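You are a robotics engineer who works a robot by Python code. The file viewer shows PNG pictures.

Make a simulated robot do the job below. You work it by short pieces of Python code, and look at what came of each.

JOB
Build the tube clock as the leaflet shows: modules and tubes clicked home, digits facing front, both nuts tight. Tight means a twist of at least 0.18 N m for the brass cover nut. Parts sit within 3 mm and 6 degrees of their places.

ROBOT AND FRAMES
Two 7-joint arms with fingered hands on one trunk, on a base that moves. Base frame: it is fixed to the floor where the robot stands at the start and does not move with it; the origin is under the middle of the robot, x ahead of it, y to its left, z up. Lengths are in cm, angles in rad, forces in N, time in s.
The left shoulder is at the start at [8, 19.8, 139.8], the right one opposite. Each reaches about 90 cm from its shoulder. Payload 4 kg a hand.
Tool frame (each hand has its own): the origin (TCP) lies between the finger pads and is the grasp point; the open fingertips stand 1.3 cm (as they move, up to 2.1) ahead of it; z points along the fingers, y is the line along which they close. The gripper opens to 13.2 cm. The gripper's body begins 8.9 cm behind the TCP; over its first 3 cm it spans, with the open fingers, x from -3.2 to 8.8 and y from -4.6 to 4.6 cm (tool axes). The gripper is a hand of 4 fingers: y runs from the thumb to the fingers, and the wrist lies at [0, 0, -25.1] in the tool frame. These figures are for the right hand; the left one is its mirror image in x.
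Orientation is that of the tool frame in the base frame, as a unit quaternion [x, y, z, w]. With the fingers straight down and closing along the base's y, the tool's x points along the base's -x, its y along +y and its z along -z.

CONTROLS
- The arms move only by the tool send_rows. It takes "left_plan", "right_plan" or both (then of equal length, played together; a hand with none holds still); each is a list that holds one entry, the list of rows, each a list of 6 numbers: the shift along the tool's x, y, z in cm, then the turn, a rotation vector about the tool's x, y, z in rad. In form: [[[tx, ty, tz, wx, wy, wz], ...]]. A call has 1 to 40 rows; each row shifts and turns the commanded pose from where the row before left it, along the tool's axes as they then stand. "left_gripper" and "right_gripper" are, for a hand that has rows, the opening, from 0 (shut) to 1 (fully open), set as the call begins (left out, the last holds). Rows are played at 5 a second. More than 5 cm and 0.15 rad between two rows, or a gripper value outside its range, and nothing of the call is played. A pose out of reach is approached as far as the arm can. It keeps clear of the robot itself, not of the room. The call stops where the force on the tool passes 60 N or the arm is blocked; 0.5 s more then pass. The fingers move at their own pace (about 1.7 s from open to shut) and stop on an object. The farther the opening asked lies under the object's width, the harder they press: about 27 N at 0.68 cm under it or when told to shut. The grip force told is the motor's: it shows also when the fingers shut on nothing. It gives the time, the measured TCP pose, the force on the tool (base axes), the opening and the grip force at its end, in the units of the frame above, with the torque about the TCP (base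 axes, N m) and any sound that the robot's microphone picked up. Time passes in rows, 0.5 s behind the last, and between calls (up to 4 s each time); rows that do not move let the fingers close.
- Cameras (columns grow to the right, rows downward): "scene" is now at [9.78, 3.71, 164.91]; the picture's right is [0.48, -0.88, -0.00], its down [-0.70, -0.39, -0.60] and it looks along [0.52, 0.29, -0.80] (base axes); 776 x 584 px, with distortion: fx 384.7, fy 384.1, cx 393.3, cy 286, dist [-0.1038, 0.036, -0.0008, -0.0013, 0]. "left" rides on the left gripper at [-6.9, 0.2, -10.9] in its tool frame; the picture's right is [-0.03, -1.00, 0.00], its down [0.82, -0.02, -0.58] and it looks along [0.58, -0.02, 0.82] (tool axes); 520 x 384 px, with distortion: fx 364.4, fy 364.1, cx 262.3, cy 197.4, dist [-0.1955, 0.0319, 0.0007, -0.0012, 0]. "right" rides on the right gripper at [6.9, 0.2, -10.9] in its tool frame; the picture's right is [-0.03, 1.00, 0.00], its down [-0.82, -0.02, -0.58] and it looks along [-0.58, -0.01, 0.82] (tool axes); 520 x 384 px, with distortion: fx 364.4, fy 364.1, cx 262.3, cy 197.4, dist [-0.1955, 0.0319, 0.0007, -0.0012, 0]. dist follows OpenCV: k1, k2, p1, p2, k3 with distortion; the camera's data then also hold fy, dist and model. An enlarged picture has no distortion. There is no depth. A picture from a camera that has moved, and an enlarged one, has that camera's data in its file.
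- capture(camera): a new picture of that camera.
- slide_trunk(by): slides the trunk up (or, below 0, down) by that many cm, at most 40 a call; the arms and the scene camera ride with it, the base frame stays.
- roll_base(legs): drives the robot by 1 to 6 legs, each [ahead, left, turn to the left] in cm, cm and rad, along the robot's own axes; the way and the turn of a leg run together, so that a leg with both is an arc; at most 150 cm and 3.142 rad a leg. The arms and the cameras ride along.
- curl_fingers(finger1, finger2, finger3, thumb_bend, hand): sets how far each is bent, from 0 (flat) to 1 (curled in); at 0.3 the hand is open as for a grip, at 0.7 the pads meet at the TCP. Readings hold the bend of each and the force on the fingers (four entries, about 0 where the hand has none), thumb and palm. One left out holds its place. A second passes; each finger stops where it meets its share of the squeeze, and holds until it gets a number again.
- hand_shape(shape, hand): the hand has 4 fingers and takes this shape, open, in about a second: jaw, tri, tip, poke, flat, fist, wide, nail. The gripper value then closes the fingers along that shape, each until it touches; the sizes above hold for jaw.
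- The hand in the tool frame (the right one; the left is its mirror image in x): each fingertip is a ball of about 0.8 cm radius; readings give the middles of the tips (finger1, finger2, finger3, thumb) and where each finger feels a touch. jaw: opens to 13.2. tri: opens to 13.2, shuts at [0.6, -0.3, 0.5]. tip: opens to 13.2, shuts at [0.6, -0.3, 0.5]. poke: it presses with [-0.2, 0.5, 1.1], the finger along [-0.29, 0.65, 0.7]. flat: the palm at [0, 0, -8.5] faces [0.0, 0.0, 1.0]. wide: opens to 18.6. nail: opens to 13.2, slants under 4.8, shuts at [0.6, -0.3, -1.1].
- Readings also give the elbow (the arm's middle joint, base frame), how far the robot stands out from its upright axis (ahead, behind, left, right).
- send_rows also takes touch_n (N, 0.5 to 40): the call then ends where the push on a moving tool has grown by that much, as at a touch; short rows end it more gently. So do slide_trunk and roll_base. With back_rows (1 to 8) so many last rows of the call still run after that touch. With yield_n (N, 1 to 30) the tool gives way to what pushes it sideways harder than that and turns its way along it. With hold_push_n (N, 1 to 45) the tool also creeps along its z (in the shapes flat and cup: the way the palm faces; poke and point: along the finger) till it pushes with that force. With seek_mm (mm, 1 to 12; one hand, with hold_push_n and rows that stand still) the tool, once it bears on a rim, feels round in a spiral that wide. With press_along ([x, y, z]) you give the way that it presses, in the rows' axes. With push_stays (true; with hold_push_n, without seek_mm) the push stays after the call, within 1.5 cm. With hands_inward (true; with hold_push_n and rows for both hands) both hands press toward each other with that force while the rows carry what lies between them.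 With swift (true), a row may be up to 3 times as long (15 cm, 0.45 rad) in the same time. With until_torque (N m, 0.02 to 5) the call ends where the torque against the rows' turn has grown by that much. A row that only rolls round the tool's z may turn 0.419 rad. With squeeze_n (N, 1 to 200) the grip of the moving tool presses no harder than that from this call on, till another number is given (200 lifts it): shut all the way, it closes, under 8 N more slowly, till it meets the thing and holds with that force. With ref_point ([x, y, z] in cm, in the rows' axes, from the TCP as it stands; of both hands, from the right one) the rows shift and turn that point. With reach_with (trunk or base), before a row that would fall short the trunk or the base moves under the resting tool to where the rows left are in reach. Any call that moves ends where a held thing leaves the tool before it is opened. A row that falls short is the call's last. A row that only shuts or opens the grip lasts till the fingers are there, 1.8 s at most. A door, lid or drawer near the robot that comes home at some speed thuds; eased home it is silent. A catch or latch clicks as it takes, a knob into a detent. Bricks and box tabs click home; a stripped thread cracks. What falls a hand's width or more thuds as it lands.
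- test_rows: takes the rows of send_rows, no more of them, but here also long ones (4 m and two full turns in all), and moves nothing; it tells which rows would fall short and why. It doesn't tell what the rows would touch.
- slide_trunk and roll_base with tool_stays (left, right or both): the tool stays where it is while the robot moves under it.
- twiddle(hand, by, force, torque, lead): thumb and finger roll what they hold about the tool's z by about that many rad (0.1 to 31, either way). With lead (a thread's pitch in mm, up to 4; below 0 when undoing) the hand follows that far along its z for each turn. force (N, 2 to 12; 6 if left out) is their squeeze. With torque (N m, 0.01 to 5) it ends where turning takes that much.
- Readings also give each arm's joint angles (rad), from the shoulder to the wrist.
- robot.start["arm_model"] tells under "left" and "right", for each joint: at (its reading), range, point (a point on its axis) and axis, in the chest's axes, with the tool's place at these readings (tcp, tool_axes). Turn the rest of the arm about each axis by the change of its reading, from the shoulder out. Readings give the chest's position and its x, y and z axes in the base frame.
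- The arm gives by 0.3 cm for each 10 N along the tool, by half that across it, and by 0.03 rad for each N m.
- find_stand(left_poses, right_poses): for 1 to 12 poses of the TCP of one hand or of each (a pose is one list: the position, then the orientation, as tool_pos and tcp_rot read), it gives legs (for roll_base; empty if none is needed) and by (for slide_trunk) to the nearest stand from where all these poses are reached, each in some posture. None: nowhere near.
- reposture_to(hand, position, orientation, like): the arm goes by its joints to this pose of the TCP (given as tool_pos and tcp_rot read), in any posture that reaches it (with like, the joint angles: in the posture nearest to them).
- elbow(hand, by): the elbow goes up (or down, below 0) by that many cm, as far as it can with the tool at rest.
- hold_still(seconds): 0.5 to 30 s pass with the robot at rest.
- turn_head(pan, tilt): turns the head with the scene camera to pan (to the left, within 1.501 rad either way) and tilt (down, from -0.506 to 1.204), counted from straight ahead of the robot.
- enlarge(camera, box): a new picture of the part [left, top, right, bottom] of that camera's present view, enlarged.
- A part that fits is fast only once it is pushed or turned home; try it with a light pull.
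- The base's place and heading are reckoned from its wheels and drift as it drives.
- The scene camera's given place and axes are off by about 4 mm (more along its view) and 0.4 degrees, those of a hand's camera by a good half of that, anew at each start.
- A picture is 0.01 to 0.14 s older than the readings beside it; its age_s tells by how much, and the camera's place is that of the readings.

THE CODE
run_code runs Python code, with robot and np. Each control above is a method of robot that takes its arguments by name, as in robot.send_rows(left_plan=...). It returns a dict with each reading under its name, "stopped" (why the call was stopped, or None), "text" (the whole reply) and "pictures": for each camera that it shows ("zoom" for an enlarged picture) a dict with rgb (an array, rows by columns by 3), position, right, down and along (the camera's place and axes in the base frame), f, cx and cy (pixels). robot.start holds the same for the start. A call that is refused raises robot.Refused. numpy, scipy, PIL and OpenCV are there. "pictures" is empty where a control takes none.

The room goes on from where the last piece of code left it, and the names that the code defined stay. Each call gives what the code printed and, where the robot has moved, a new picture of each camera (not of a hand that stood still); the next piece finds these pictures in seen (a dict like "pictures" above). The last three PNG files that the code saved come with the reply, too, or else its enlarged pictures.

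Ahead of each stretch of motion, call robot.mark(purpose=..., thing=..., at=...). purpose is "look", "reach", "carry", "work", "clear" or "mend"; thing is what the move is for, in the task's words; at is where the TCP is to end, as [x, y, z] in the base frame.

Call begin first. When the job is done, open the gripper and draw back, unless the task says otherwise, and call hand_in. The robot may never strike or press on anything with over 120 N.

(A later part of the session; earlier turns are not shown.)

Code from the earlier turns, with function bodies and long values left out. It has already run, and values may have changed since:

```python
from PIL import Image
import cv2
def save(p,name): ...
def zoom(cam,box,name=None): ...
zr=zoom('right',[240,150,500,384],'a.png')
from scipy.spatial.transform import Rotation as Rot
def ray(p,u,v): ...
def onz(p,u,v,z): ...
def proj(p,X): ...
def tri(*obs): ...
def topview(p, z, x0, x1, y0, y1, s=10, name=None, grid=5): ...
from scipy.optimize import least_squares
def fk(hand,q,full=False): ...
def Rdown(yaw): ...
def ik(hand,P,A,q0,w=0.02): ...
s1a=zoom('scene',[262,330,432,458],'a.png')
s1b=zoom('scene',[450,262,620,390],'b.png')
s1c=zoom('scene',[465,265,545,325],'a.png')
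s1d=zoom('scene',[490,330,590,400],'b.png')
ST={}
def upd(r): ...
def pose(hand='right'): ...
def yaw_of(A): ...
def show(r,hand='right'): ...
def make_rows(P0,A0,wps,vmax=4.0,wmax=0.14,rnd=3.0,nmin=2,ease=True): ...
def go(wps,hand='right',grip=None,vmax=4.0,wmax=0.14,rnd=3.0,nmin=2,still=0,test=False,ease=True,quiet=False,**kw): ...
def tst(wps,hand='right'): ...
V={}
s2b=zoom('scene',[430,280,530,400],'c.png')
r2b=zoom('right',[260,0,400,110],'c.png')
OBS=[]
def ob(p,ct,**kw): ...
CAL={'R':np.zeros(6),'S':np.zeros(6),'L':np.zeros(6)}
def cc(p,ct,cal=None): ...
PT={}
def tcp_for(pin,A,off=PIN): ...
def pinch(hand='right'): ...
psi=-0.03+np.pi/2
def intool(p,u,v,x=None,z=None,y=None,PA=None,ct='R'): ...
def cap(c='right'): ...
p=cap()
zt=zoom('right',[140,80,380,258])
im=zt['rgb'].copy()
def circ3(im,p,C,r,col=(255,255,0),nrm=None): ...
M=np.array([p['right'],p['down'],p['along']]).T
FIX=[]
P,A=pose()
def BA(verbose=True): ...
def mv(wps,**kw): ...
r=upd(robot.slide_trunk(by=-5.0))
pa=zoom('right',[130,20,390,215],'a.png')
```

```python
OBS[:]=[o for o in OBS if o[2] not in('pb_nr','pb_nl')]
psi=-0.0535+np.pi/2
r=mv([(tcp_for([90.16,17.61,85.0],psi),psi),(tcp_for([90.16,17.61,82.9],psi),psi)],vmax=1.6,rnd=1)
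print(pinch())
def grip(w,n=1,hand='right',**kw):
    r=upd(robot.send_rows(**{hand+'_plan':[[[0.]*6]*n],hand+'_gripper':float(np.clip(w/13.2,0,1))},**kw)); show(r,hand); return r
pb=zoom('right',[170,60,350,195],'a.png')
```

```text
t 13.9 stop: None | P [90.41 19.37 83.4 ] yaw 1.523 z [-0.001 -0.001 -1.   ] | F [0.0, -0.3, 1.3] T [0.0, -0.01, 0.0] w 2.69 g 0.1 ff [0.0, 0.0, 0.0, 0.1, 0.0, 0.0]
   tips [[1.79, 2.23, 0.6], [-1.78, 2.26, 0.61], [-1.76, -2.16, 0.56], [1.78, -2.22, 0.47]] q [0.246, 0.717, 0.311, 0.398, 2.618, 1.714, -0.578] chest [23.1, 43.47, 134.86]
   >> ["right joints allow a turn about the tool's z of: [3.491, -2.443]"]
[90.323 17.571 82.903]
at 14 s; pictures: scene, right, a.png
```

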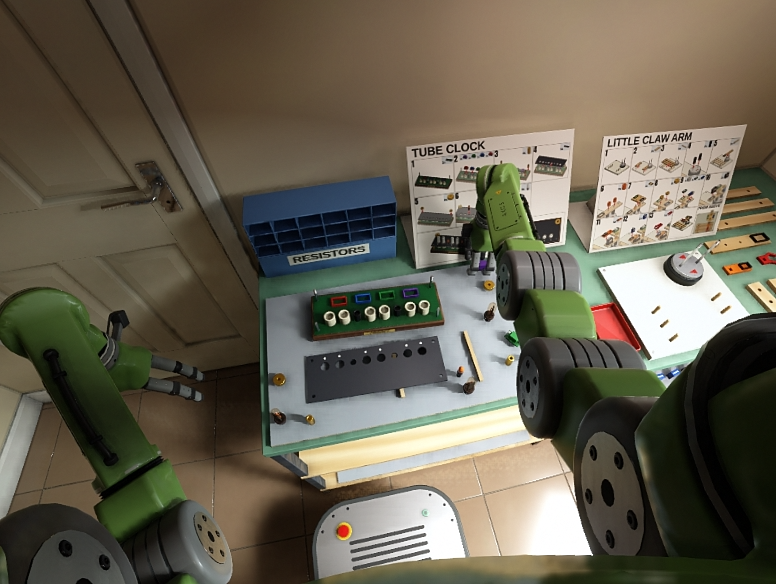

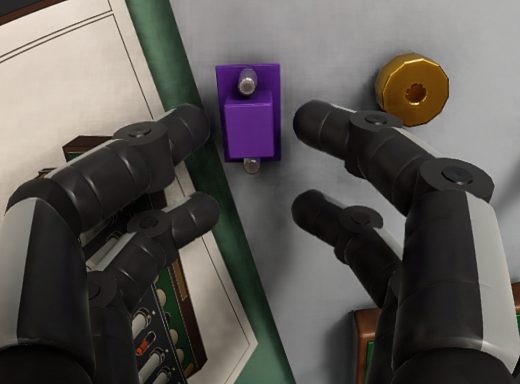

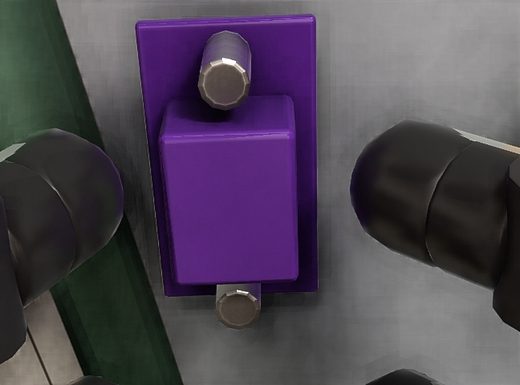

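```python
print(tri((cc(pa,'R'),215,92.5),(cc(pb,'R'),224,82)),tri((cc(pa,'R'),222,221),(cc(pb,'R'),238,309)))
print(onz(cc(pb,'R'),224,82,83.05),onz(cc(pb,'R'),238,309,83.05),onz(cc(pa,'R'),215,92.5,83.05),onz(cc(pa,'R'),222,221,83.05))
print([intool(pb,*uv,z=0.05) for uv in [(160,135),(294,130),(298,282),(176,283)]])
r=grip(0.75,n=1)
pc=zoom('right',[170,60,350,195],'a.png')
print(r['text'])
```

```text
(array([90.05 , 15.973, 83.803]), [0.03, 0.03]) (array([90.166, 18.714, 83.911]), [0.02, 0.02])
[90.122 16.218 83.05 ] [90.246 19.214 83.05 ] [90.082 16.141 83.05 ] [90.224 19.083 83.05 ]
[array([ 2.673, -0.619,  0.05 ]), array([2.681, 0.922, 0.05 ]), array([0.703, 0.944, 0.05 ]), array([ 0.742, -0.595,  0.05 ])]
t 15.2 stop: None | P [90.41 19.36 83.39] yaw 1.523 z [ 0.  0. -1.] | F [-0.6, -0.1, -0.2] T [0.01, -0.06, -0.01] w 1.29 g 23.0 ff [22.2, 0.0, 0.1, 0.0, 22.2, 0.1]
   tips [[1.83, 1.29, 0.38], [-1.85, 0.5, 0.11], [-1.8, -0.54, 0.15], [1.7, -1.15, 0.37]] q [0.246, 0.716, 0.312, 0.4, 2.618, 1.716, -0.578] chest [23.1, 43.47, 134.86]
   >> ['right_touch: [[1.89, 0.84, 0.41], -, -, [1.83, -0.83, 0.44]]', "right joints allow a turn about the tool's z of: [3.491, -2.443]"]
clock: 15.2
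left_tool_pos: [55.36, 82.76, 97.15]
left_tcp_rot: [-0.072, 0.997, 0.001, -0.001]
left_wrist_force: [0.9, 0.4, 0.0]
left_mean force: [-0.06, 0.01, 0.26]
left_torque: [0.01, 0.02, -0.02]
left_width: 13.19
left_gripper_force: 0.0
left_shape: jaw
left_bend: [0.3, 0.3, 0.3, 0.3]
left_finger forces: [0.0, 0.1, 0.1, 0.1, 0.1, 0.1]
left_fingertips: [[-1.75, 7.45, 0.53], [1.82, 7.47, 0.51], [1.79, -7.43, 0.53], [-1.77, -7.4, 0.47]]
left_joint angles: [0.45, -0.686, 1.484, 1.21, 1.127, -2.676, 2.248]
left_elbow: [30.75, 66.41, 112.79]
right_tool_pos: [90.41, 19.36, 83.39]
right_tcp_rot: [-0.69, 0.724, 0.0, 0.0]
right_wrist_force: [-0.6, -0.1, -0.2]
right_mean force: [0.16, 0.09, 0.2]
right_torque: [0.01, -0.06, -0.01]
right_width: 1.29
right_gripper_force: 23.0
right_shape: tip
right_bend: [0.68, 0.72, 0.72, 0.66]
right_finger forces: [22.2, 0.0, 0.1, 0.0, 22.2, 0.1]
right_fingertips: [[1.83, 1.29, 0.38], [-1.85, 0.5, 0.11], [-1.8, -0.54, 0.15], [1.7, -1.15, 0.37]]
right_touch: [[1.89, 0.84, 0.41], -, -, [1.83, -0.83, 0.44]]
right_joint angles: [0.246, 0.716, 0.312, 0.4, 2.618, 1.716, -0.578]
right_elbow: [60.56, 22.22, 116.72]
right joints allow a turn about the tool's z of: [3.491, -2.443]
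trunk travel left (down, up): [-75.6, 8.4]
robot x, y, heading: [22.46, 43.35, 0.144]
stands out: [69.6, 27.5, 42.5, 43.1]
chest position: [23.1, 43.47, 134.86]
chest axes: [[0.9893, 0.1456, -0.0024], [-0.1456, 0.9893, 0.0002], [0.0024, 0.0001, 1.0]]
head pan, tilt: [-0.202, 0.979]
at 15 s; pictures: scene, right, a.png
```

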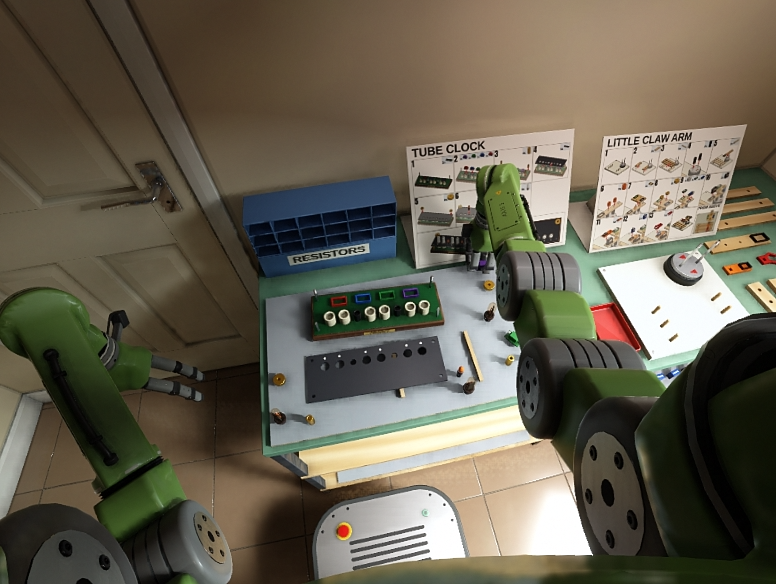

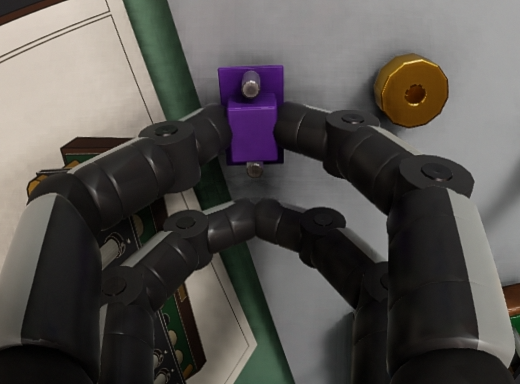

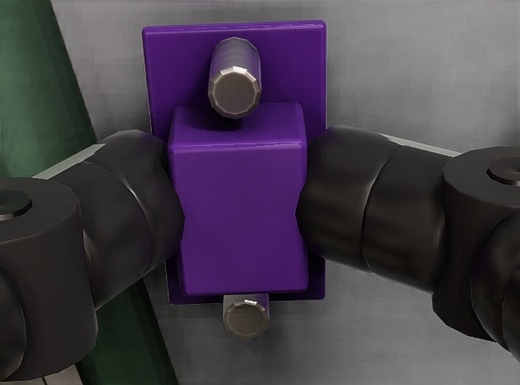

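```python
BP=dict(x0=76.6,y0=44.6,th=0.08,zs=85.75,zb=83.1,zf=83.9,a=1.6,b=4.5,c=7.4,d=10.6,fx=4.85,fp=5.6,fl=1.75,fw=1.0,pb=6.4,pf=-1.9,py=13.45,zB=87.8,zF=86.8,zk=85.75)
def b2w(l,bp=None):
    bp=bp or BP; c,s=np.cos(bp['th']),np.sin(bp['th'])
    return np.array([bp['x0']+c*l[0]-s*l[1],bp['y0']+s*l[0]+c*l[1],l[2]])
def w2b(X,bp=None):
    bp=bp or BP; c,s=np.cos(bp['th']),np.sin(bp['th']); dx,dy=X[0]-bp['x0'],X[1]-bp['y0']
    return np.array([c*dx+s*dy,-s*dx+c*dy,X[2]])
def basepts(bp=None):
    bp=bp or BP; o={}
    for i,y in enumerate([bp['d'],bp['c'],bp['b'],bp['a'],-bp['a'],-bp['b'],-bp['c'],-bp['d']]): o['s%d'%(i+1)]=(0,y,bp['zk'] if i in(2,5) else bp['zs'])
    for i in range(4):
        y=(1.5-i)*bp['fp']; o['fr%d'%(i+1)]=(bp['fx'],y,bp['zf'])
        for k,(sx,sy) in dict(a=(1,1),b=(1,-1),c=(-1,-1),d=(-1,1)).items(): o['fr%d%s'%(i+1,k)]=(bp['fx']+sx*bp['fw'],y+sy*bp['fl'],bp['zf'])
    for k,x,zt in (('B',bp['pb'],bp['zB']),('F',bp['pf'],bp['zF'])):
        for j,sy in (('L',1),('R',-1)):
            o[k+j+'t']=(x,sy*bp['py'],zt); o[k+j+'f']=(x,sy*bp['py'],bp['zb'])
    return {k:b2w(v,bp) for k,v in o.items()}
def BA(verbose=True):
    from collections import defaultdict
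    g=defaultdict(list)
    for o in OBS: g[o[2]].append(o)
    bn=[k for k in basepts() if k in g]; bk=list(BP)
    names=[k for k,v in g.items() if k not in bn and len({tuple(np.round(o[0]['position'],0)) for o in v})>1]
    X0=np.array([PT[k] if k in PT else tri(*[(o[0],o[3],o[4]) for o in g[k]])[0] for k in names])
    rows=[(i,o) for i,k in enumerate(names+bn) for o in g[k]]
    cts=['R','S','L']; pr={'R':[.2]*3+[.004]*3,'S':[.4,.4,.6]+[.007]*3,'L':[.2]*3+[.004]*3}
    views=sorted({(o[1],)+tuple(np.round(o[0]['position'],1)) for _,o in rows})
    vi=np.array([views.index((o[1],)+tuple(np.round(o[0]['position'],1))) for _,o in rows])
    idx=np.array([i for i,_ in rows]); ci=np.array([cts.index(o[1]) for _,o in rows])
    pos=np.array([o[0]['position'] for _,o in rows],float)
    Ms=[];dd=[];sig=[]
    for _,o in rows:
        p=o[0];M=np.array([p['right'],p['down'],p['along']],float).T;U,_,Vt=np.linalg.svd(M);Ms.append(U@Vt)
        d=np.linalg.solve(M,ray(p,o[3],o[4])[1]);dd.append(d[:2]/d[2]);sig.append(np.hypot(1.2/p['f'],0.0007 if o[1]!='S' else 0))
    Ms=np.array(Ms);dd=np.array(dd);sig=np.array(sig);nv=len(views);nb=len(bk);b0=np.array([BP[k] for k in bk])
    FX=[]
    for p,ct,W,u,v,s in FIX:
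        M=np.array([p['right'],p['down'],p['along']],float).T; d=np.linalg.solve(M,ray(p,u,v)[1])
        FX.append(np.r_[M.T@(W-p['position']),d[:2]/d[2],s/p['f'],cts.index(ct)])
    FX=np.array(FX);fc=FX[:,6].astype(int)
    def f(x):
        c=x[:18].reshape(3,6);bp=dict(zip(bk,x[18:18+nb]));vv=x[18+nb:18+nb+6*nv].reshape(nv,6);X=x[18+nb+6*nv:].reshape(-1,3)
        B=basepts(bp);X=np.r_[X,[B[k] for k in bn]]
        cv=c[ci]+vv[vi]
        loc=np.einsum('nji,nj->ni',Ms,X[idx]-pos)-cv[:,:3]
        loc=Rot.from_rotvec(cv[:,3:]).inv().apply(loc)
        e=(loc[:,:2]/loc[:,2:]-dd)/sig[:,None]
        lf=Rot.from_rotvec(c[fc,3:]).inv().apply(FX[:,:3]-c[fc,:3]); ef=(lf[:,:2]/lf[:,2:]-FX[:,3:5])/FX[:,5:6]
        return np.r_[e.ravel(),np.ravel(ef),(c/np.array([pr[k] for k in cts])).ravel(),(vv/np.array([.05]*3+[.001]*3)).ravel(),(x[18:18+nb]-b0)/1.0]
    x0=np.r_[np.array([CAL[k] for k in cts]).ravel(),b0,np.zeros(6*nv),X0.ravel()]
    s=least_squares(f,x0,loss='soft_l1',f_scale=2,x_scale='jac',max_nfev=40)
    for j,k in enumerate(cts): CAL[k]=s.x[6*j:6*j+6]
    BP.update(zip(bk,map(float,s.x[18:18+nb])))
    for k,X in zip(names,s.x[18+nb+6*nv:].reshape(-1,3)): PT[k]=X
    PT.update(basepts())
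    e=s.fun[:2*len(rows)].reshape(-1,2)
    sd=np.sqrt(np.diag(np.linalg.pinv(s.jac.T@s.jac)))
    if verbose:
        print('rms',np.sqrt((e**2).mean()),'bad',[(o[2],o[1],np.round(x,1)) for (_,o),x in zip(rows,e) if np.abs(x).max()>3],'fix',np.round(s.fun[2*len(rows):2*len(rows)+2*len(FIX)],1))
        for j,k in enumerate(cts[:2]): print(k,np.round(CAL[k],4).tolist(),'sd',np.round(sd[6*j:6*j+6],4).tolist())
        print({k:round(v,3) for k,v in BP.items()},'sd',sd[18:24])
        print('view offsets',[(v[1:],np.round(x[:3],2).tolist()) for v,x in zip(views,s.x[18+nb:18+nb+6*nv].reshape(nv,6)) if np.abs(x[:3]).max()>0.06])
ob(pb,'R',pcR=(224,82),pcL=(238,309),pp_nr=(316,15),pp_nl=(319,292),pp_fl=(165,296))
BA()
for k in ('pcR','pcL','pp_nr','pp_nl','pp_fl','nutR','fr1','fr2','fr3','fr4','BRt'): print(k,PT[k])
```

```text
rms 0.7221932771729448 bad [('FRf', 'S', array([-0.9, -3.4]))] fix [ 0.4  0.9  0.1  0.4  0.3 -0.3  0.5 -0.8]
R [0.3952, 0.0359, 0.0634, 0.0057, -0.0017, 0.0031] sd [0.0502, 0.052, 0.1149, 0.0026, 0.0024, 0.0025]
S [0.1188, 0.1977, -0.116, 0.0055, -0.0004, 0.003] sd [0.2227, 0.2795, 0.2956, 0.0031, 0.0023, 0.0025]
{'x0': 76.623, 'y0': 44.635, 'th': 0.08, 'zs': 85.672, 'zb': 83.163, 'zf': 83.908, 'a': 1.608, 'b': 4.514, 'c': 7.426, 'd': 10.647, 'fx': 4.931, 'fp': 5.62, 'fl': 1.754, 'fw': 1.021, 'pb': 6.114, 'pf': -1.888, 'py': 13.455, 'zB': 87.675, 'zF': 86.759, 'zk': 85.678} sd [0.08  0.072 0.003 0.139 0.163 0.183]
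view offsets []
pcR [90.108 16.151 83.19 ]
pcL [90.238 19.115 83.167]
pp_nr [89.004 15.799 82.038]
pp_nl [89.145 19.612 81.985]
pp_fl [91.324 19.467 82.05 ]
nutR [84.255 16.977 82.342]
fr1 [80.862 53.433 83.908]
fr2 [81.312 47.831 83.908]
fr3 [81.763 42.229 83.908]
fr4 [82.213 36.628 83.908]
BRt [83.796 31.713 87.675]
at 15 s; pictures: none, as the robot has not moved
```

```python
psiB=BP['th']+np.pi/2
F=PT['fr4']
robot.mark(purpose='carry',thing='purple module',at=tcp_for([F[0],F[1],85.2],psiB).tolist())
r=mv([(tcp_for([89.6,18,91.3],psi),psi),(tcp_for([F[0],F[1],91.3],psiB),psiB),(tcp_for([F[0],F[1],88.0],psiB),psiB)],rnd=3)
print(pinch())
pd=zoom('right',[160,10,360,210],'a.png')
```

```text
t 17.7 stop: None | P [81.99 38.54 88.6 ] yaw 1.646 z [-0.001  0.001 -1.   ] | F [0.6, 0.2, -0.6] T [0.01, -0.01, -0.02] w 1.14 g 16.1 ff [15.5, 0.0, 0.0, 0.0, 15.5, 0.1]
   tips [[1.85, 1.29, 0.51], [-1.87, 0.46, 0.16], [-1.87, -0.56, 0.22], [1.7, -1.15, 0.37]] q [-0.126, 0.197, 0.826, 0.702, 2.403, 2.138, -0.545] chest [23.07, 43.51, 134.86]
   >> ['right_touch: [[1.76, 0.82, 0.42], -, -, [1.76, -0.84, 0.41]]', "right joints allow a turn about the tool's z of: [3.665, -2.618]"]
[82.124 36.746 88.097]
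at 18 s; pictures: scene, right, a.png
```

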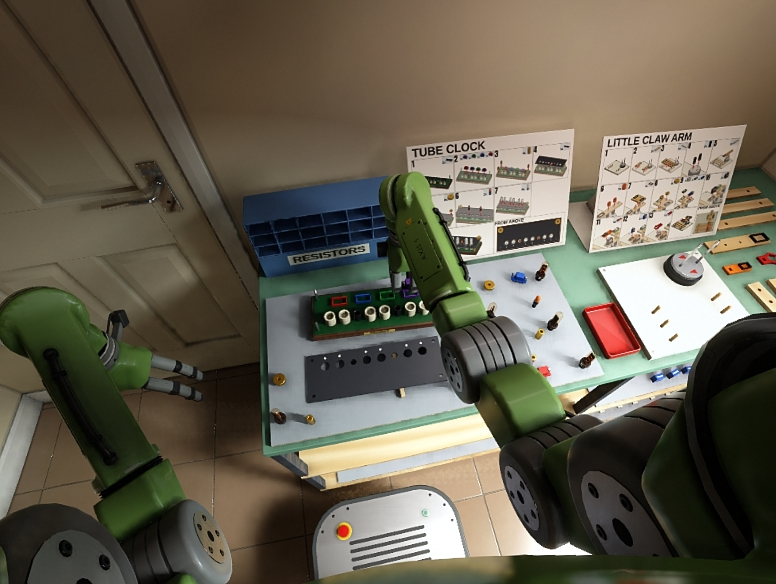

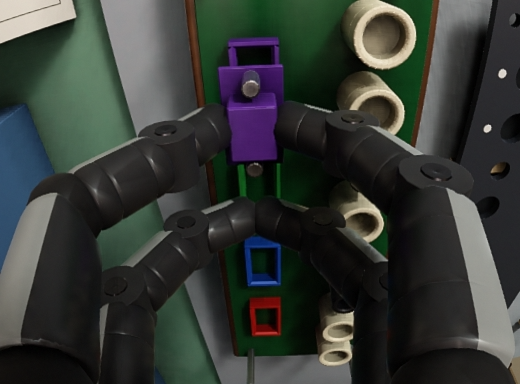

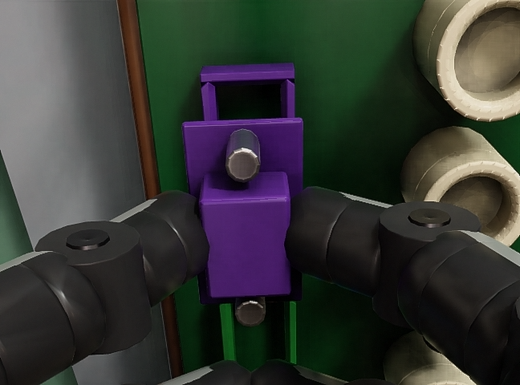

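```python
def poly3(im,p,pts,col=(255,255,0),closed=True):
    pts=np.array(pts,float); 
    if closed: pts=np.r_[pts,pts[:1]]
    Q=np.concatenate([np.linspace(a,b,6) for a,b in zip(pts[:-1],pts[1:])])
    uv=proj(p,Q); 
    if np.abs(uv).max()<1e5: cv2.polylines(im,[(uv*16).astype(np.int32)],False,col,1,cv2.LINE_AA,4)
def up(p,k=2):
    q=dict(p); q['rgb']=cv2.resize(p['rgb'],None,fx=k,fy=k,interpolation=cv2.INTER_CUBIC); q['f']=p['f']*k; q['cx']=(p['cx']+.5)*k-.5; q['cy']=(p['cy']+.5)*k-.5
    if 'fy' in p: q['fy']=p['fy']*k
    return q
def bright(im,g=0.7): return (255*(im/255.)**g).astype(np.uint8)
def overlay_base(p,ct='R',name='a.png',k=2,g=0.75):
    q=cc(up(p,k),ct); im=bright(q['rgb'],g); B=basepts()
    front=lambda X:(X-q['position'])@q['along']>2
    for i in range(1,9):
        if front(B['s%d'%i]):
            for rr in ((1.25,0.95) if i not in(3,6) else (0.8,0.55)): circ3(im,q,B['s%d'%i],rr,nrm=[0,0,1])
    for i in range(1,5):
        if front(B['fr%d'%i]): poly3(im,q,[B['fr%d%s'%(i,k)] for k in 'abcd'])
    for k in ('BL','BR','FL','FR'):
        if front(B[k+'t']): circ3(im,q,B[k+'t'],0.22,nrm=[0,0,1]);circ3(im,q,B[k+'f'],0.25,nrm=[0,0,1])
    if name: Image.fromarray(im).save(name)
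    return im,q
pe=zoom('right',[205,25,305,100]); overlay_base(pe,name='a.png')
pf=zoom('right',[225,225,385,370]); overlay_base(pf,name='b.png')
pg=zoom('right',[310,0,450,130]); overlay_base(pg,name='c.png')
```

```text
at 18 s; pictures: a.png, b.png, c.png
```

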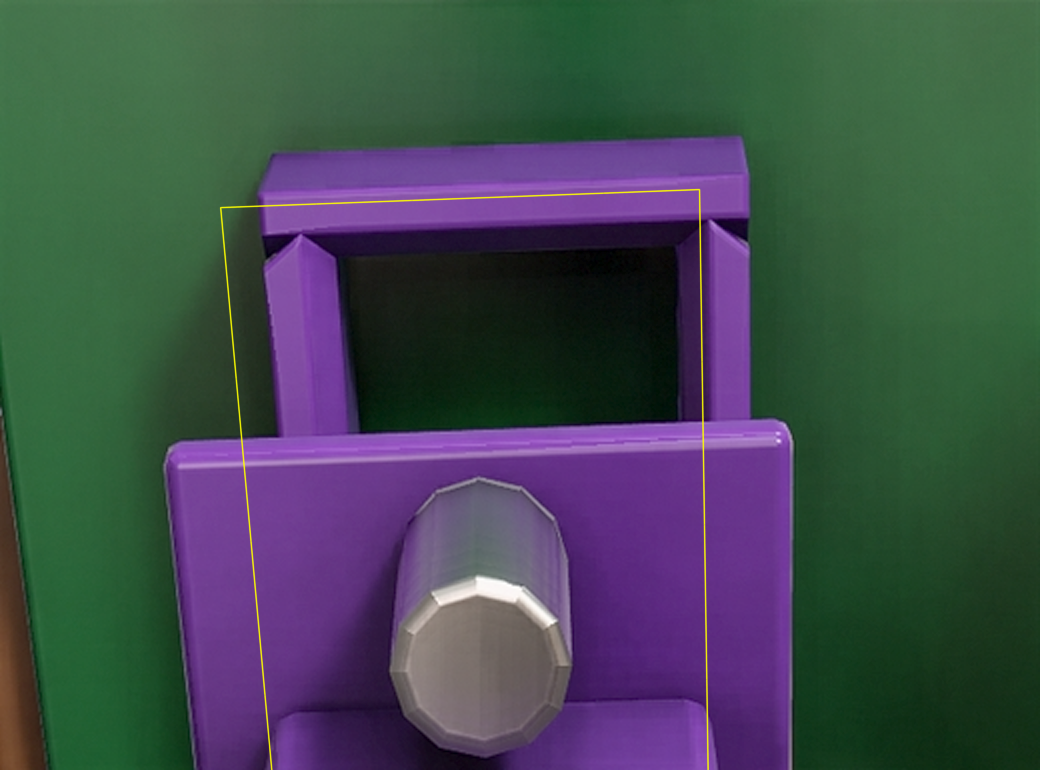

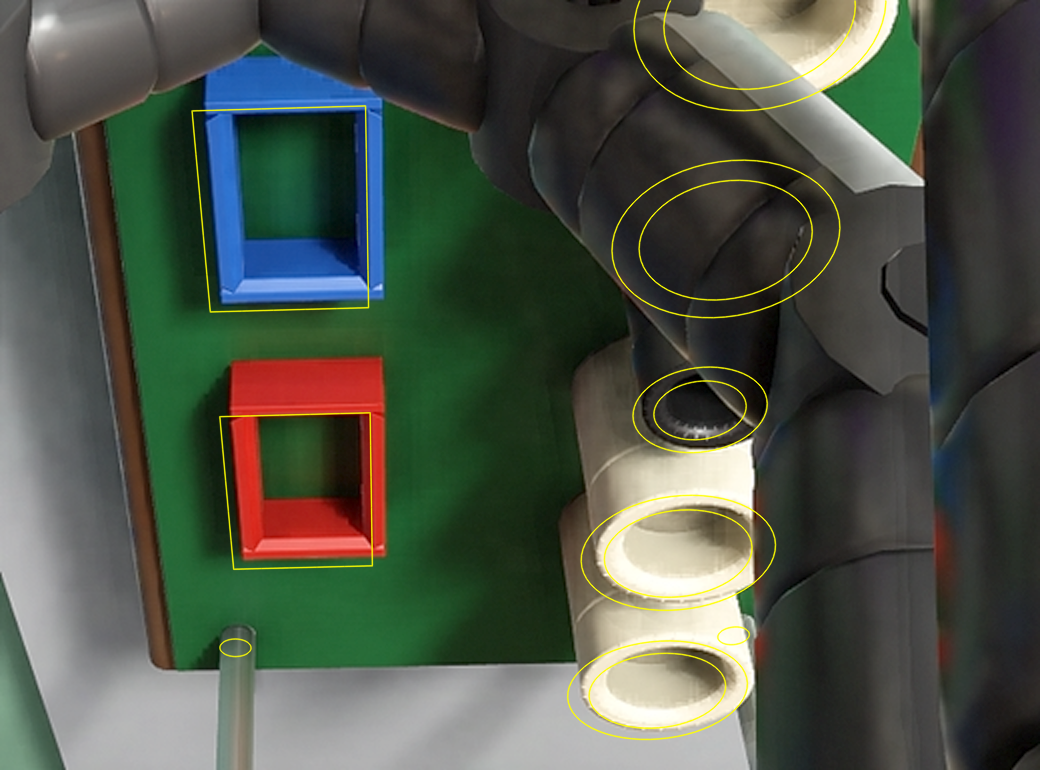

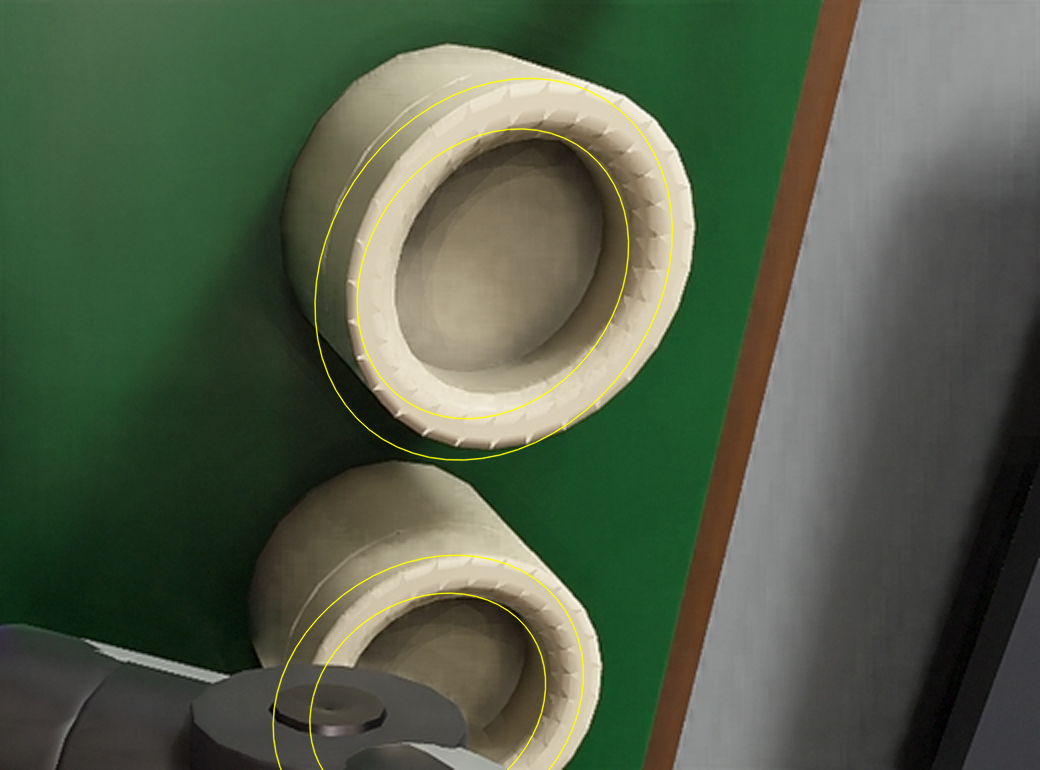

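```python
def ob2(p,ct,**kw): ob(p,ct,**{k:((u+.5)/2-.5,(v+.5)/2-.5) for k,(u,v) in kw.items()})
ob2(pe,'R',fr4b=(258,192),fr4c=(749,174))
ob2(pf,'R',fr2b=(205,103),fr2c=(382,97),fr2a=(221,302),fr2d=(384,297),fr1b=(229,410),fr1c=(384,406),fr1a=(242,558),fr1d=(386,555),BLf=(238,638),s2=(678,549),s1=(664,684))
ob2(pg,'R',s8=(520,263))
BA()
def fitmod(p,obs,x0=None,ct='R',PA=None,free=(1,1,1,1,1,0)):
    # module frame = tool-like: x long axis, z down, origin at PCB top centre
    P,A=PA or pose(); q=cc(p,ct)
    def f(x):
        Rm=Rot.from_rotvec([x[5],x[4],x[3]]).as_matrix()
        e=[proj(q,P+A@(x[:3]+Rm@np.array(l)))-np.array(uv) for l,uv in obs]
        return np.r_[np.ravel(e),x[5]*100,x[4]*10]
    s=least_squares(f,x0 if x0 is not None else [1.8,0,1.4,0,0,0]); return s.x,np.round(s.fun[:-2],1)
mo=[((1.9,-1.1,0),(183,124)),((1.9,1.1,0),(303,120)),((-1.9,1.1,0),(302,301)),((-1.9,-1.1,0),(201,303)),((1.485,0,-1.15),(242,164)),((-1.485,0,-1.15),(251,311))]
print(fitmod(pd,mo))
P,A=pose()
print('frame in tool',A.T@(PT['fr4']-P), 'direct',intool(pe,129,96,z=P[2]-BP['zf']),intool(pe,374.5,87,z=P[2]-BP['zf']))
```

```text
rms 0.7725519193561508 bad [('s2', 'R', array([ 3.6, -1. ])), ('FRf', 'S', array([-0.8, -3.1]))] fix [ 0.8  0.9  0.4  0.5  0.7 -0.3  0.7 -0.8]
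R [0.3725, 0.0097, 0.0508, 0.0038, -0.0017, 0.0025] sd [0.0489, 0.047, 0.1074, 0.002, 0.0021, 0.0024]
S [0.1553, 0.2657, 0.0392, 0.0062, -0.0003, 0.0033] sd [0.2209, 0.2722, 0.2596, 0.003, 0.0023, 0.0023]
{'x0': 76.568, 'y0': 44.575, 'th': 0.079, 'zs': 85.741, 'zb': 83.214, 'zf': 84.006, 'a': 1.604, 'b': 4.503, 'c': 7.413, 'd': 10.639, 'fx': 4.897, 'fp': 5.596, 'fl': 1.742, 'fw': 1.031, 'pb': 6.131, 'pf': -1.882, 'py': 13.425, 'zB': 87.688, 'zF': 86.813, 'zk': 85.742} sd [0.055 0.054 0.003 0.109 0.125 0.114]
view offsets [((np.float64(61.8), np.float64(45.4), np.float64(113.1)), [-0.02, -0.08, 0.01]), ((np.float64(82.4), np.float64(31.8), np.float64(99.4)), [-0.06, 0.06, -0.02])]
(array([ 1.564,  0.039,  1.669, -0.004, -0.009, -0.   ]), array([ 0.5, -0.1, -0.6, -0.2,  0.2, -0.7,  0.3,  0.3,  0.5, -0.1, -0.9,  0.8]))
frame in tool [1.955 0.014 4.592] direct [ 3.749 -0.966  4.594] [3.759 1.109 4.594]
at 18 s; pictures: none, as the robot has not moved
```

```python
def rel(d,w=(0,0,0),hand='right'):
    P,A=pose(hand); return (P+A@np.array(d,float),A@Rot.from_rotvec(w).as_matrix())
def rows(rs,hand='right',grip=None,**kw):
    a={hand+'_plan':[[[float(x) for x in r] for r in rs]]}
    if grip is not None: a[hand+'_gripper']=float(np.clip(grip/13.2,0,1))
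    r=upd(robot.send_rows(**a,**kw)); show(r,hand); return r
Z=[0.]*6
r=rows([[.15,.01,.3,0,0,.002],[.15,.02,.5,0,0,.002],[.07,0,.5,0,0,0],[0,0,.35,0,0,0],[0,0,.25,0,0,0]]+[[0,0,.15,0,0,0]]*9,touch_n=6)
print(r.get('right_mean force'))
ph=zoom('right',[160,10,360,210],'a.png')
```

```text
t 21.3 stop: stopped in row 14 (right hand): the force on the tool changed by as much as was asked; the commanded pose now lies on the row's line, as far along as the tool got | P [82.03 38.32 85.75] yaw 1.646 z [ 0. -0. -1.] | F [0.6, 1.0, 2.8] T [-0.03, 0.02, 0.04] w 1.13 g 16.0 ff [14.8, 0.1, 0.0, 0.0, 15.1, 0.0]
   tips [[1.83, 1.33, 0.36], [-1.87, 0.46, 0.16], [-1.87, -0.56, 0.22], [1.81, -1.29, 0.56]] q [-0.119, 0.216, 0.742, 0.702, 2.459, 2.04, -0.496] chest [22.91, 43.62, 134.91]
   >> ['right_touch: [[1.78, 0.77, 0.38], -, -, [1.77, -0.79, 0.5]]', "right joints allow a turn about the tool's z of: [3.491, -2.618]", 'heard: snap', "stopped in row 14 (right hand): the force on the tool changed by as much as was asked; the commanded pose now lies on the row's line, as far along as the tool got"]
None
at 21 s; pictures: scene, right, a.png
```

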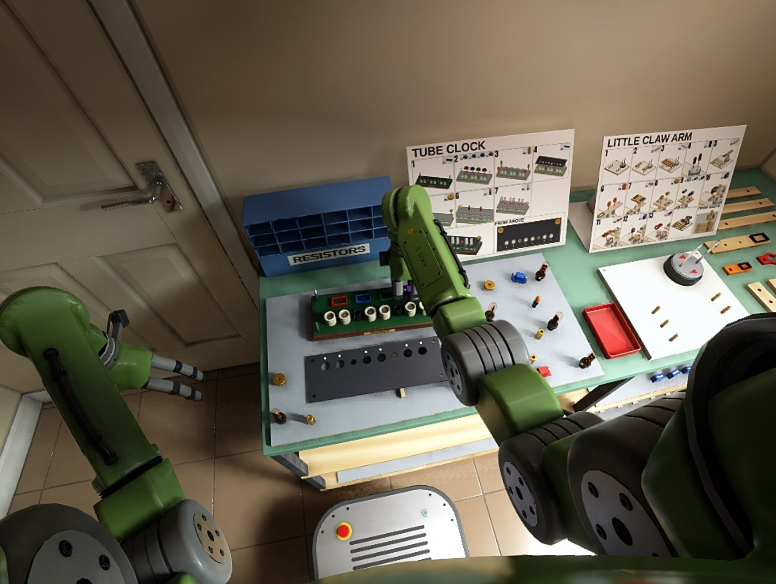

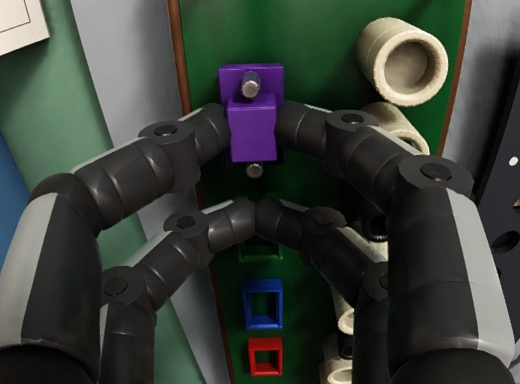

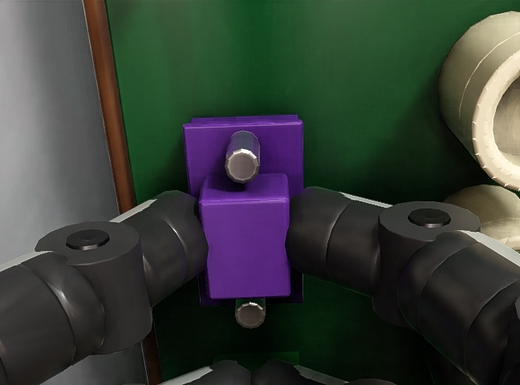

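```python
robot.mark(purpose='work',thing='purple module',at=[82.03,38.32,85.95])
r=rows([[0,0,-.12,0,0,0],[0,0,-.12,0,0,0],Z,Z,Z]); print(r.get('right_mean force'))
```

```text
t 22.4 stop: None | P [81.9  38.34 85.68] yaw 1.649 z [-0.003 -0.    -1.   ] | F [-0.1, 0.7, -0.8] T [0.09, 0.02, -0.01] w 1.14 g 15.3 ff [13.5, 0.1, 0.0, 0.0, 14.0, 0.0]
   tips [[1.74, 1.29, 0.52], [-1.87, 0.46, 0.16], [-1.87, -0.56, 0.22], [1.81, -1.29, 0.56]] q [-0.117, 0.213, 0.745, 0.705, 2.457, 2.046, -0.499] chest [22.98, 43.6, 134.94]
   >> ['right_touch: [[1.83, 0.78, 0.56], -, -, [1.82, -0.8, 0.45]]', "right joints allow a turn about the tool's z of: [3.491, -2.618]"]
[0.69, 1.47, -2.0]
at 22 s; pictures: scene
```

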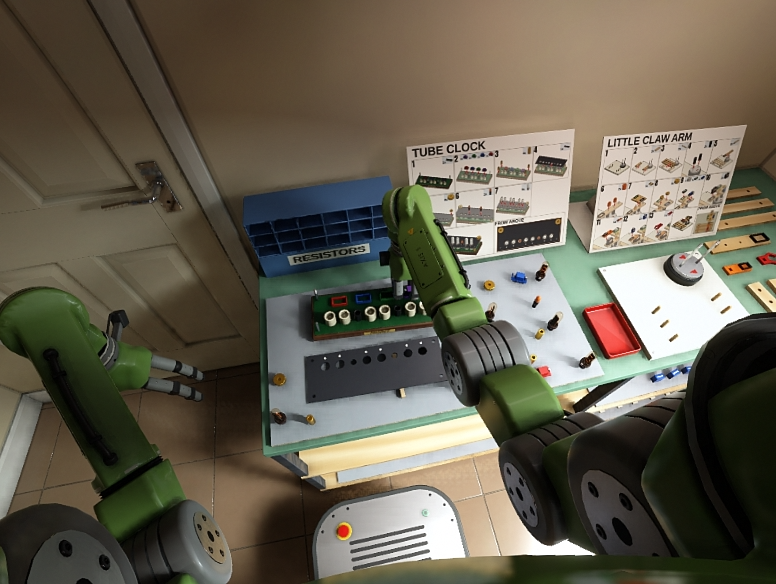

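```python
MAT=81.05
c1b=cc(s1b,'S');c1a=cc(s1a,'S');c2b=cc(s2b,'S')
# collar-top centres
print('T4',tri((c1b,376,103),(cc(zr,'R'),160,279)))
for nm,p,uv in [('T3',c1b,(156,277)),('T4',c1b,(376,103)),('T5',c1b,(428,317)),('T6',c1b,(573,485)),('T1',c1a,(116,420)),('T2',c2b,(314,550))]:
    print(nm,[onz(p,*uv,z)[:2] for z in (82.6,83.0)])
print('T2 R',onz(cc(r2b,'R'),272,135,82.8))
print('tips',[onz(c1b,*uv,88) for uv in [(176,231),(405,56),(461,272),(615,443)]])
for nm,uv in dict(sp1=(249,461),sp2=(343,459),sp3=(379,349)).items(): print(nm,onz(c1b,*uv,83.85))
print('sp4',onz(c1a,245,418,83.85),'lampB',onz(c1b,366,203,85.1),PT['lampAt'],PT['nutL'],PT['nutR'])
c1d=cc(s1d,'S');c1c=cc(s1c,'S')
for nm,p,a,b in [('green',c1d,(111,102),(188,165)),('red',c1d,(309,394),(403,374)),('blue',c1c,(432,188),(543,216)),('purple',c1c,(87,89),(195,88))]:
    a=onz(p,*a,83.2);b=onz(p,*b,83.2);print(nm,(a+b)/2,np.arctan2(*(b-a)[[1,0]])+np.pi/2,np.linalg.norm(a-b))
p=cap()
for uv in [(166,130),(352,119),(452,175)]: print(intool(p,*uv,x=2.7))
```

```text
T4 (array([86.339,  3.54 , 82.496]), [0.16, 0.16])
T3 [array([75.577, 18.781]), array([75.367, 18.902])]
T4 [array([86.412,  3.449]), array([86.149,  3.646])]
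T5 [array([72.254,  4.414]), array([72.061,  4.606])]
T6 [array([62.334, -0.277]), array([62.19 , -0.062])]
T1 [array([54.632, 64.929]), array([54.525, 64.823])]
T2 [array([58.792, 26.36 ]), array([58.665, 26.443])]
T2 R [58.572 26.445 82.8  ]
tips [array([75.403, 18.834, 88.   ]), array([85.946,  3.601, 88.   ]), array([72.107,  4.552, 88.   ]), array([62.367, -0.133, 88.   ])]
sp1 [64.11  16.479 83.85 ]
sp2 [63.936 11.659 83.85 ]
sp3 [69.933  8.158 83.85 ]
sp4 [54.04  58.645 83.85 ] lampB [78.178  7.031 85.1  ] [62.193 27.717 85.024] [62.97  65.849 82.503] [84.278 16.965 82.348]
green [69.487 14.284 83.2  ] -0.8719469450463961 2.989310084176687
red [61.029  9.999 83.2  ] 0.14919562879864356 3.005334194677261
blue [85.883  8.988 83.2  ] -0.37113472550877735 2.977711987163767
purple [90.187 17.628 83.2  ] -0.047394926225554856 2.9861893475109964
[ 2.7   -2.395 -1.493]
[ 2.7    2.975 -1.066]
[ 2.7    4.677 -4.228]
at 22 s; pictures: none, as the robot has not moved
```

```python
OBJ=dict(T1=(54.55,64.85,1.2,88.2),T2=(58.65,26.42,1.2,88.2),T3=(75.42,18.85,1.2,88.2),T4=(86.2,3.58,1.2,88.2),T5=(72.1,4.55,1.2,88.2),T6=(62.3,-0.14,1.2,88.2),
 sp1=(64.11,16.48,.65,83.9),sp2=(63.94,11.66,.65,83.9),sp3=(69.93,8.16,.65,83.9),sp4=(54.04,58.65,.65,83.9),lampA=(62.2,27.7,.65,85.2),lampB=(78.18,7.03,.65,85.2),
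 nutL=(62.97,65.85,1.4,82.4),nutR=(84.28,16.97,1.4,82.4),green=(69.49,14.28,2.1,83.5),red=(61.03,10,2.1,83.5),blue=(85.88,8.99,2.1,83.5))
B=basepts()
for i in range(1,9): OBJ['s%d'%i]=(*B['s%d'%i][:2],1.22 if i not in(3,6) else .75,85.75)
for k in ('BL','BR','FL','FR'): OBJ[k]=(*B[k+'t'][:2],.25,B[k+'t'][2])
def handpts(w,w2=None):
    out=[]
    for x,ww in ((1.8,w),(-1.8,w if w2 is None else w2)):
        yt=ww/2+0.8
        for s in (1,-1):
            K=np.array([[x,s*yt,.5,.85],[x,s*(yt+max(0.2,1.35-0.05*ww)),-1.3,1.1],[x,s*(4.45+0.15*ww),-4.3,1.3],[x,s*3.6,-9,1.3]])
            for a,b in zip(K[:-1],K[1:]): out+=list(np.linspace(a,b,6))
    for x in np.linspace(-2.5,7.8,6):
        for y in (-3.6,0,3.6): out.append([x,y,-9.9,1.0])
    return np.array(out)
def clear(P,A,w,skip=(),hand='right',extra=None,n=3,w2=None):
    if np.isscalar(A): A=Rdown(A)
    H=handpts(w,w2)
    if extra is not None: H=np.r_[H,np.array(extra,float)]
    if hand=='left': H=H*[-1,1,1,1]
    W=P+H[:,:3]@A.T; res=[]
    for k,(x,y,rr,zt) in OBJ.items():
        if k in skip: continue
        dh=np.maximum(np.hypot(W[:,0]-x,W[:,1]-y)-rr,0); dv=np.maximum(W[:,2]-zt,0)
        res.append((round(float((np.hypot(dh,dv)-H[:,3]).min()),2),k))
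    return sorted(res)[:n]
def pathclear(wps,w,skip=(),hand='right',extra=None,rnd=3.0,w2=None,frm=0):
    P,A=pose(hand); wps=[(np.array(p,float),Rdown(a) if np.isscalar(a) else a) for p,a in wps]
    _,ps=make_rows(P,A,wps,vmax=0.7,wmax=0.05,rnd=rnd,ease=False); best={}
    for p,a in ps[frm:]:
        for d,k in clear(p,a,w,skip,hand,extra,w2=w2): best[k]=min(best.get(k,9),d)
    return sorted((d,k) for k,d in best.items())[:4]
def release(w,n=1,hand='right'):
    return rows([Z]*n,hand=hand,grip=w)
psi=-0.872+np.pi/2
G=np.array([69.49,14.28])
print(clear(tcp_for([*G,83.0],psi),psi,2.7,skip=['green']))
P,A=pose()
W=[(P+[0,0,5.5],A),(tcp_for([*G,90.7],psi),psi),(tcp_for([*G,85.8],psi),psi)]
print(pathclear(W,2.7,skip=['green']),tst(W))
```

```text
[(1.64, 'sp1'), (2.24, 'T3'), (2.31, 'sp3')]
[(0.51, 's7'), (0.72, 's6'), (1.1, 's8'), (1.64, 'T3')] ('every row is in reach', 12)
at 22 s; pictures: scene
```

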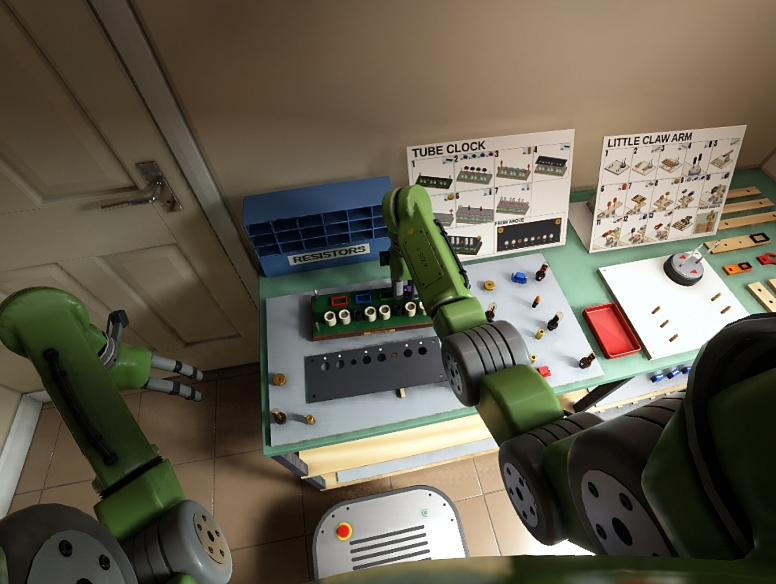

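```python
robot.mark(purpose='clear',thing='purple module',at=(P+[0,0,5.5]).tolist())
r=release(2.6)
robot.mark(purpose='reach',thing='green module',at=tcp_for([*G,82.95],psi).tolist())
r=mv(W)
print(pinch())
pa=zoom('right',[150,20,350,170]); save(up(pa),'a.png')
sa=zoom('scene',[380,275,450,330],'b.png')
```

```text
t 23.6 stop: None | P [82.09 38.16 85.89] yaw 1.647 z [-0.003 -0.    -1.   ] | F [-0.3, 0.7, -0.1] T [-0.03, -0.02, -0.02] w 2.55 g 0.1 ff [0.1, 0.0, 0.0, 0.0, 0.0, 0.1]
   tips [[1.76, 2.07, 0.46], [-1.82, 1.91, 0.39], [-1.8, -1.86, 0.36], [1.84, -2.07, 0.52]] q [-0.117, 0.213, 0.747, 0.705, 2.456, 2.047, -0.499] chest [22.93, 43.57, 134.94]
   >> ["right joints allow a turn about the tool's z of: [3.491, -2.618]"]
t 26.5 stop: None | P [70.79 15.4  86.1 ] yaw 0.700 z [-0.003  0.001 -1.   ] | F [0.6, -0.7, -0.7] T [-0.02, 0.01, -0.03] w 2.64 g 0.1 ff [0.0, 0.1, 0.0, 0.0, 0.0, 0.0]
   tips [[1.76, 2.07, 0.46], [-1.8, 2.12, 0.46], [-1.79, -2.07, 0.52], [1.84, -2.07, 0.52]] q [0.401, -0.312, 0.969, 1.147, 2.321, 2.269, -0.204] chest [22.91, 43.44, 134.95]
   >> ["right joints allow a turn about the tool's z of: [3.316, -2.967]"]
[69.413 14.24  85.602]
at 26 s; pictures: scene, right, a.png, b.png
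```

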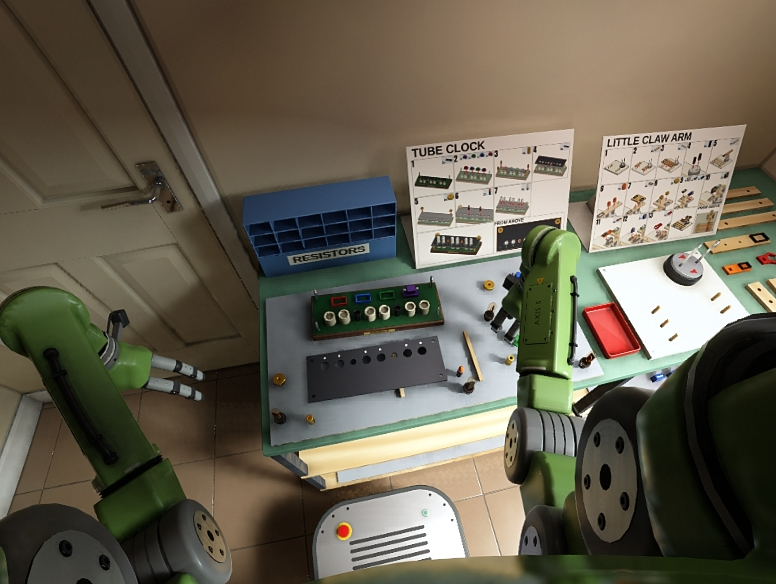

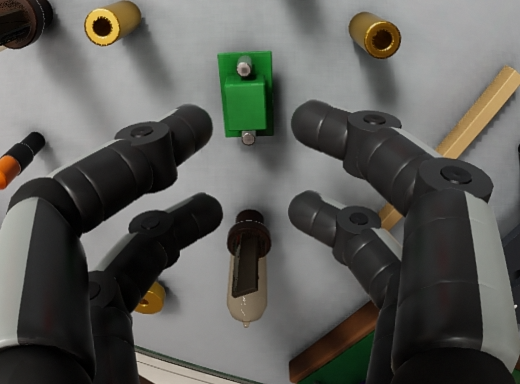

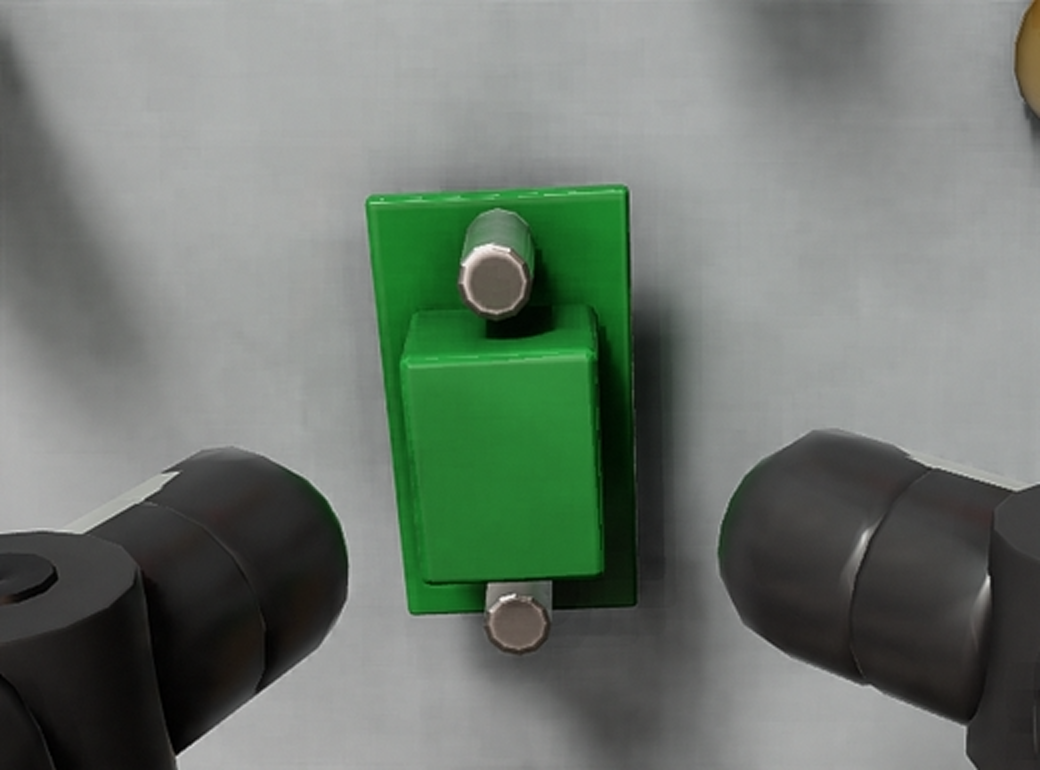

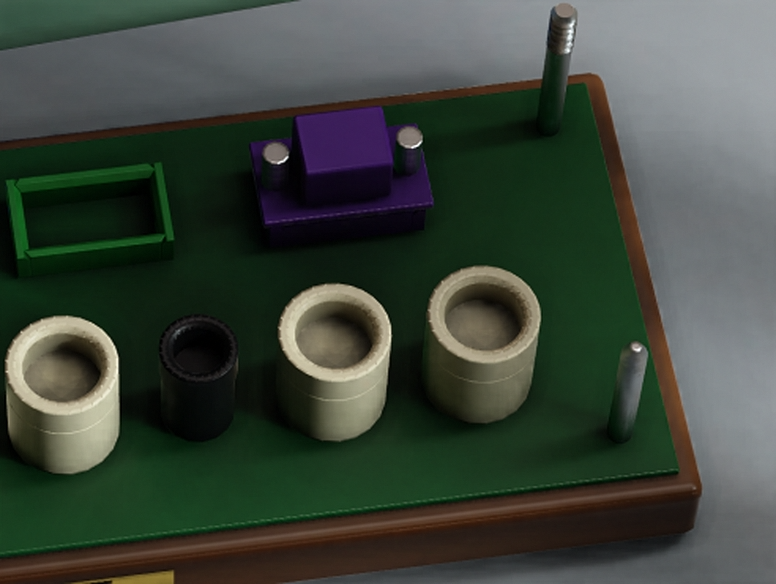

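```python
def modobs(c): # corners tl,tr,br,bl, cap top, cap bottom in 2x picture
    L=[(1.9,-1.1,0),(1.9,1.1,0),(-1.9,1.1,0),(-1.9,-1.1,0),(1.485,0,-1.15),(-1.485,0,-1.15)]
    return [(l,((u+.5)/2-.5,(v+.5)/2-.5)) for l,(u,v) in zip(L,c) if u is not None]
def mod_world(p,c):
    q=cc(p,'R'); o=modobs(c)
    X=np.array([onz(q,*uv,82.05-l[2]) for l,uv in o]); L=np.array([l for l,_ in o])
    return X,L
c=[(366,200),(629,188),(637,605),(409,615),(494,283),(518,623)]
x,e=fitmod(pa,modobs(c),x0=[1.8,0,4,0,0,0]); print(x,e)
P,A=pose(); print('world by size',P+A@x[:3])
X,L=mod_world(pa,c); print(X.mean(0),X)
```

```text
[ 1.503 -0.258  4.156 -0.01  -0.001  0.003] [-0.2 -0.3 -0.4  0.2  0.3  0.4  0.3 -0.4  0.3 -0.  -0.3  0.1]
world by size [69.797 14.239 81.945]
[69.765 14.219 82.433] [[69.05  12.166 82.05 ]
 [67.616 13.821 82.05 ]
 [70.481 16.268 82.05 ]
 [71.919 14.623 82.05 ]
 [68.649 13.255 83.2  ]
 [70.875 15.183 83.2  ]]
at 26 s; pictures: none, as the robot has not moved
```

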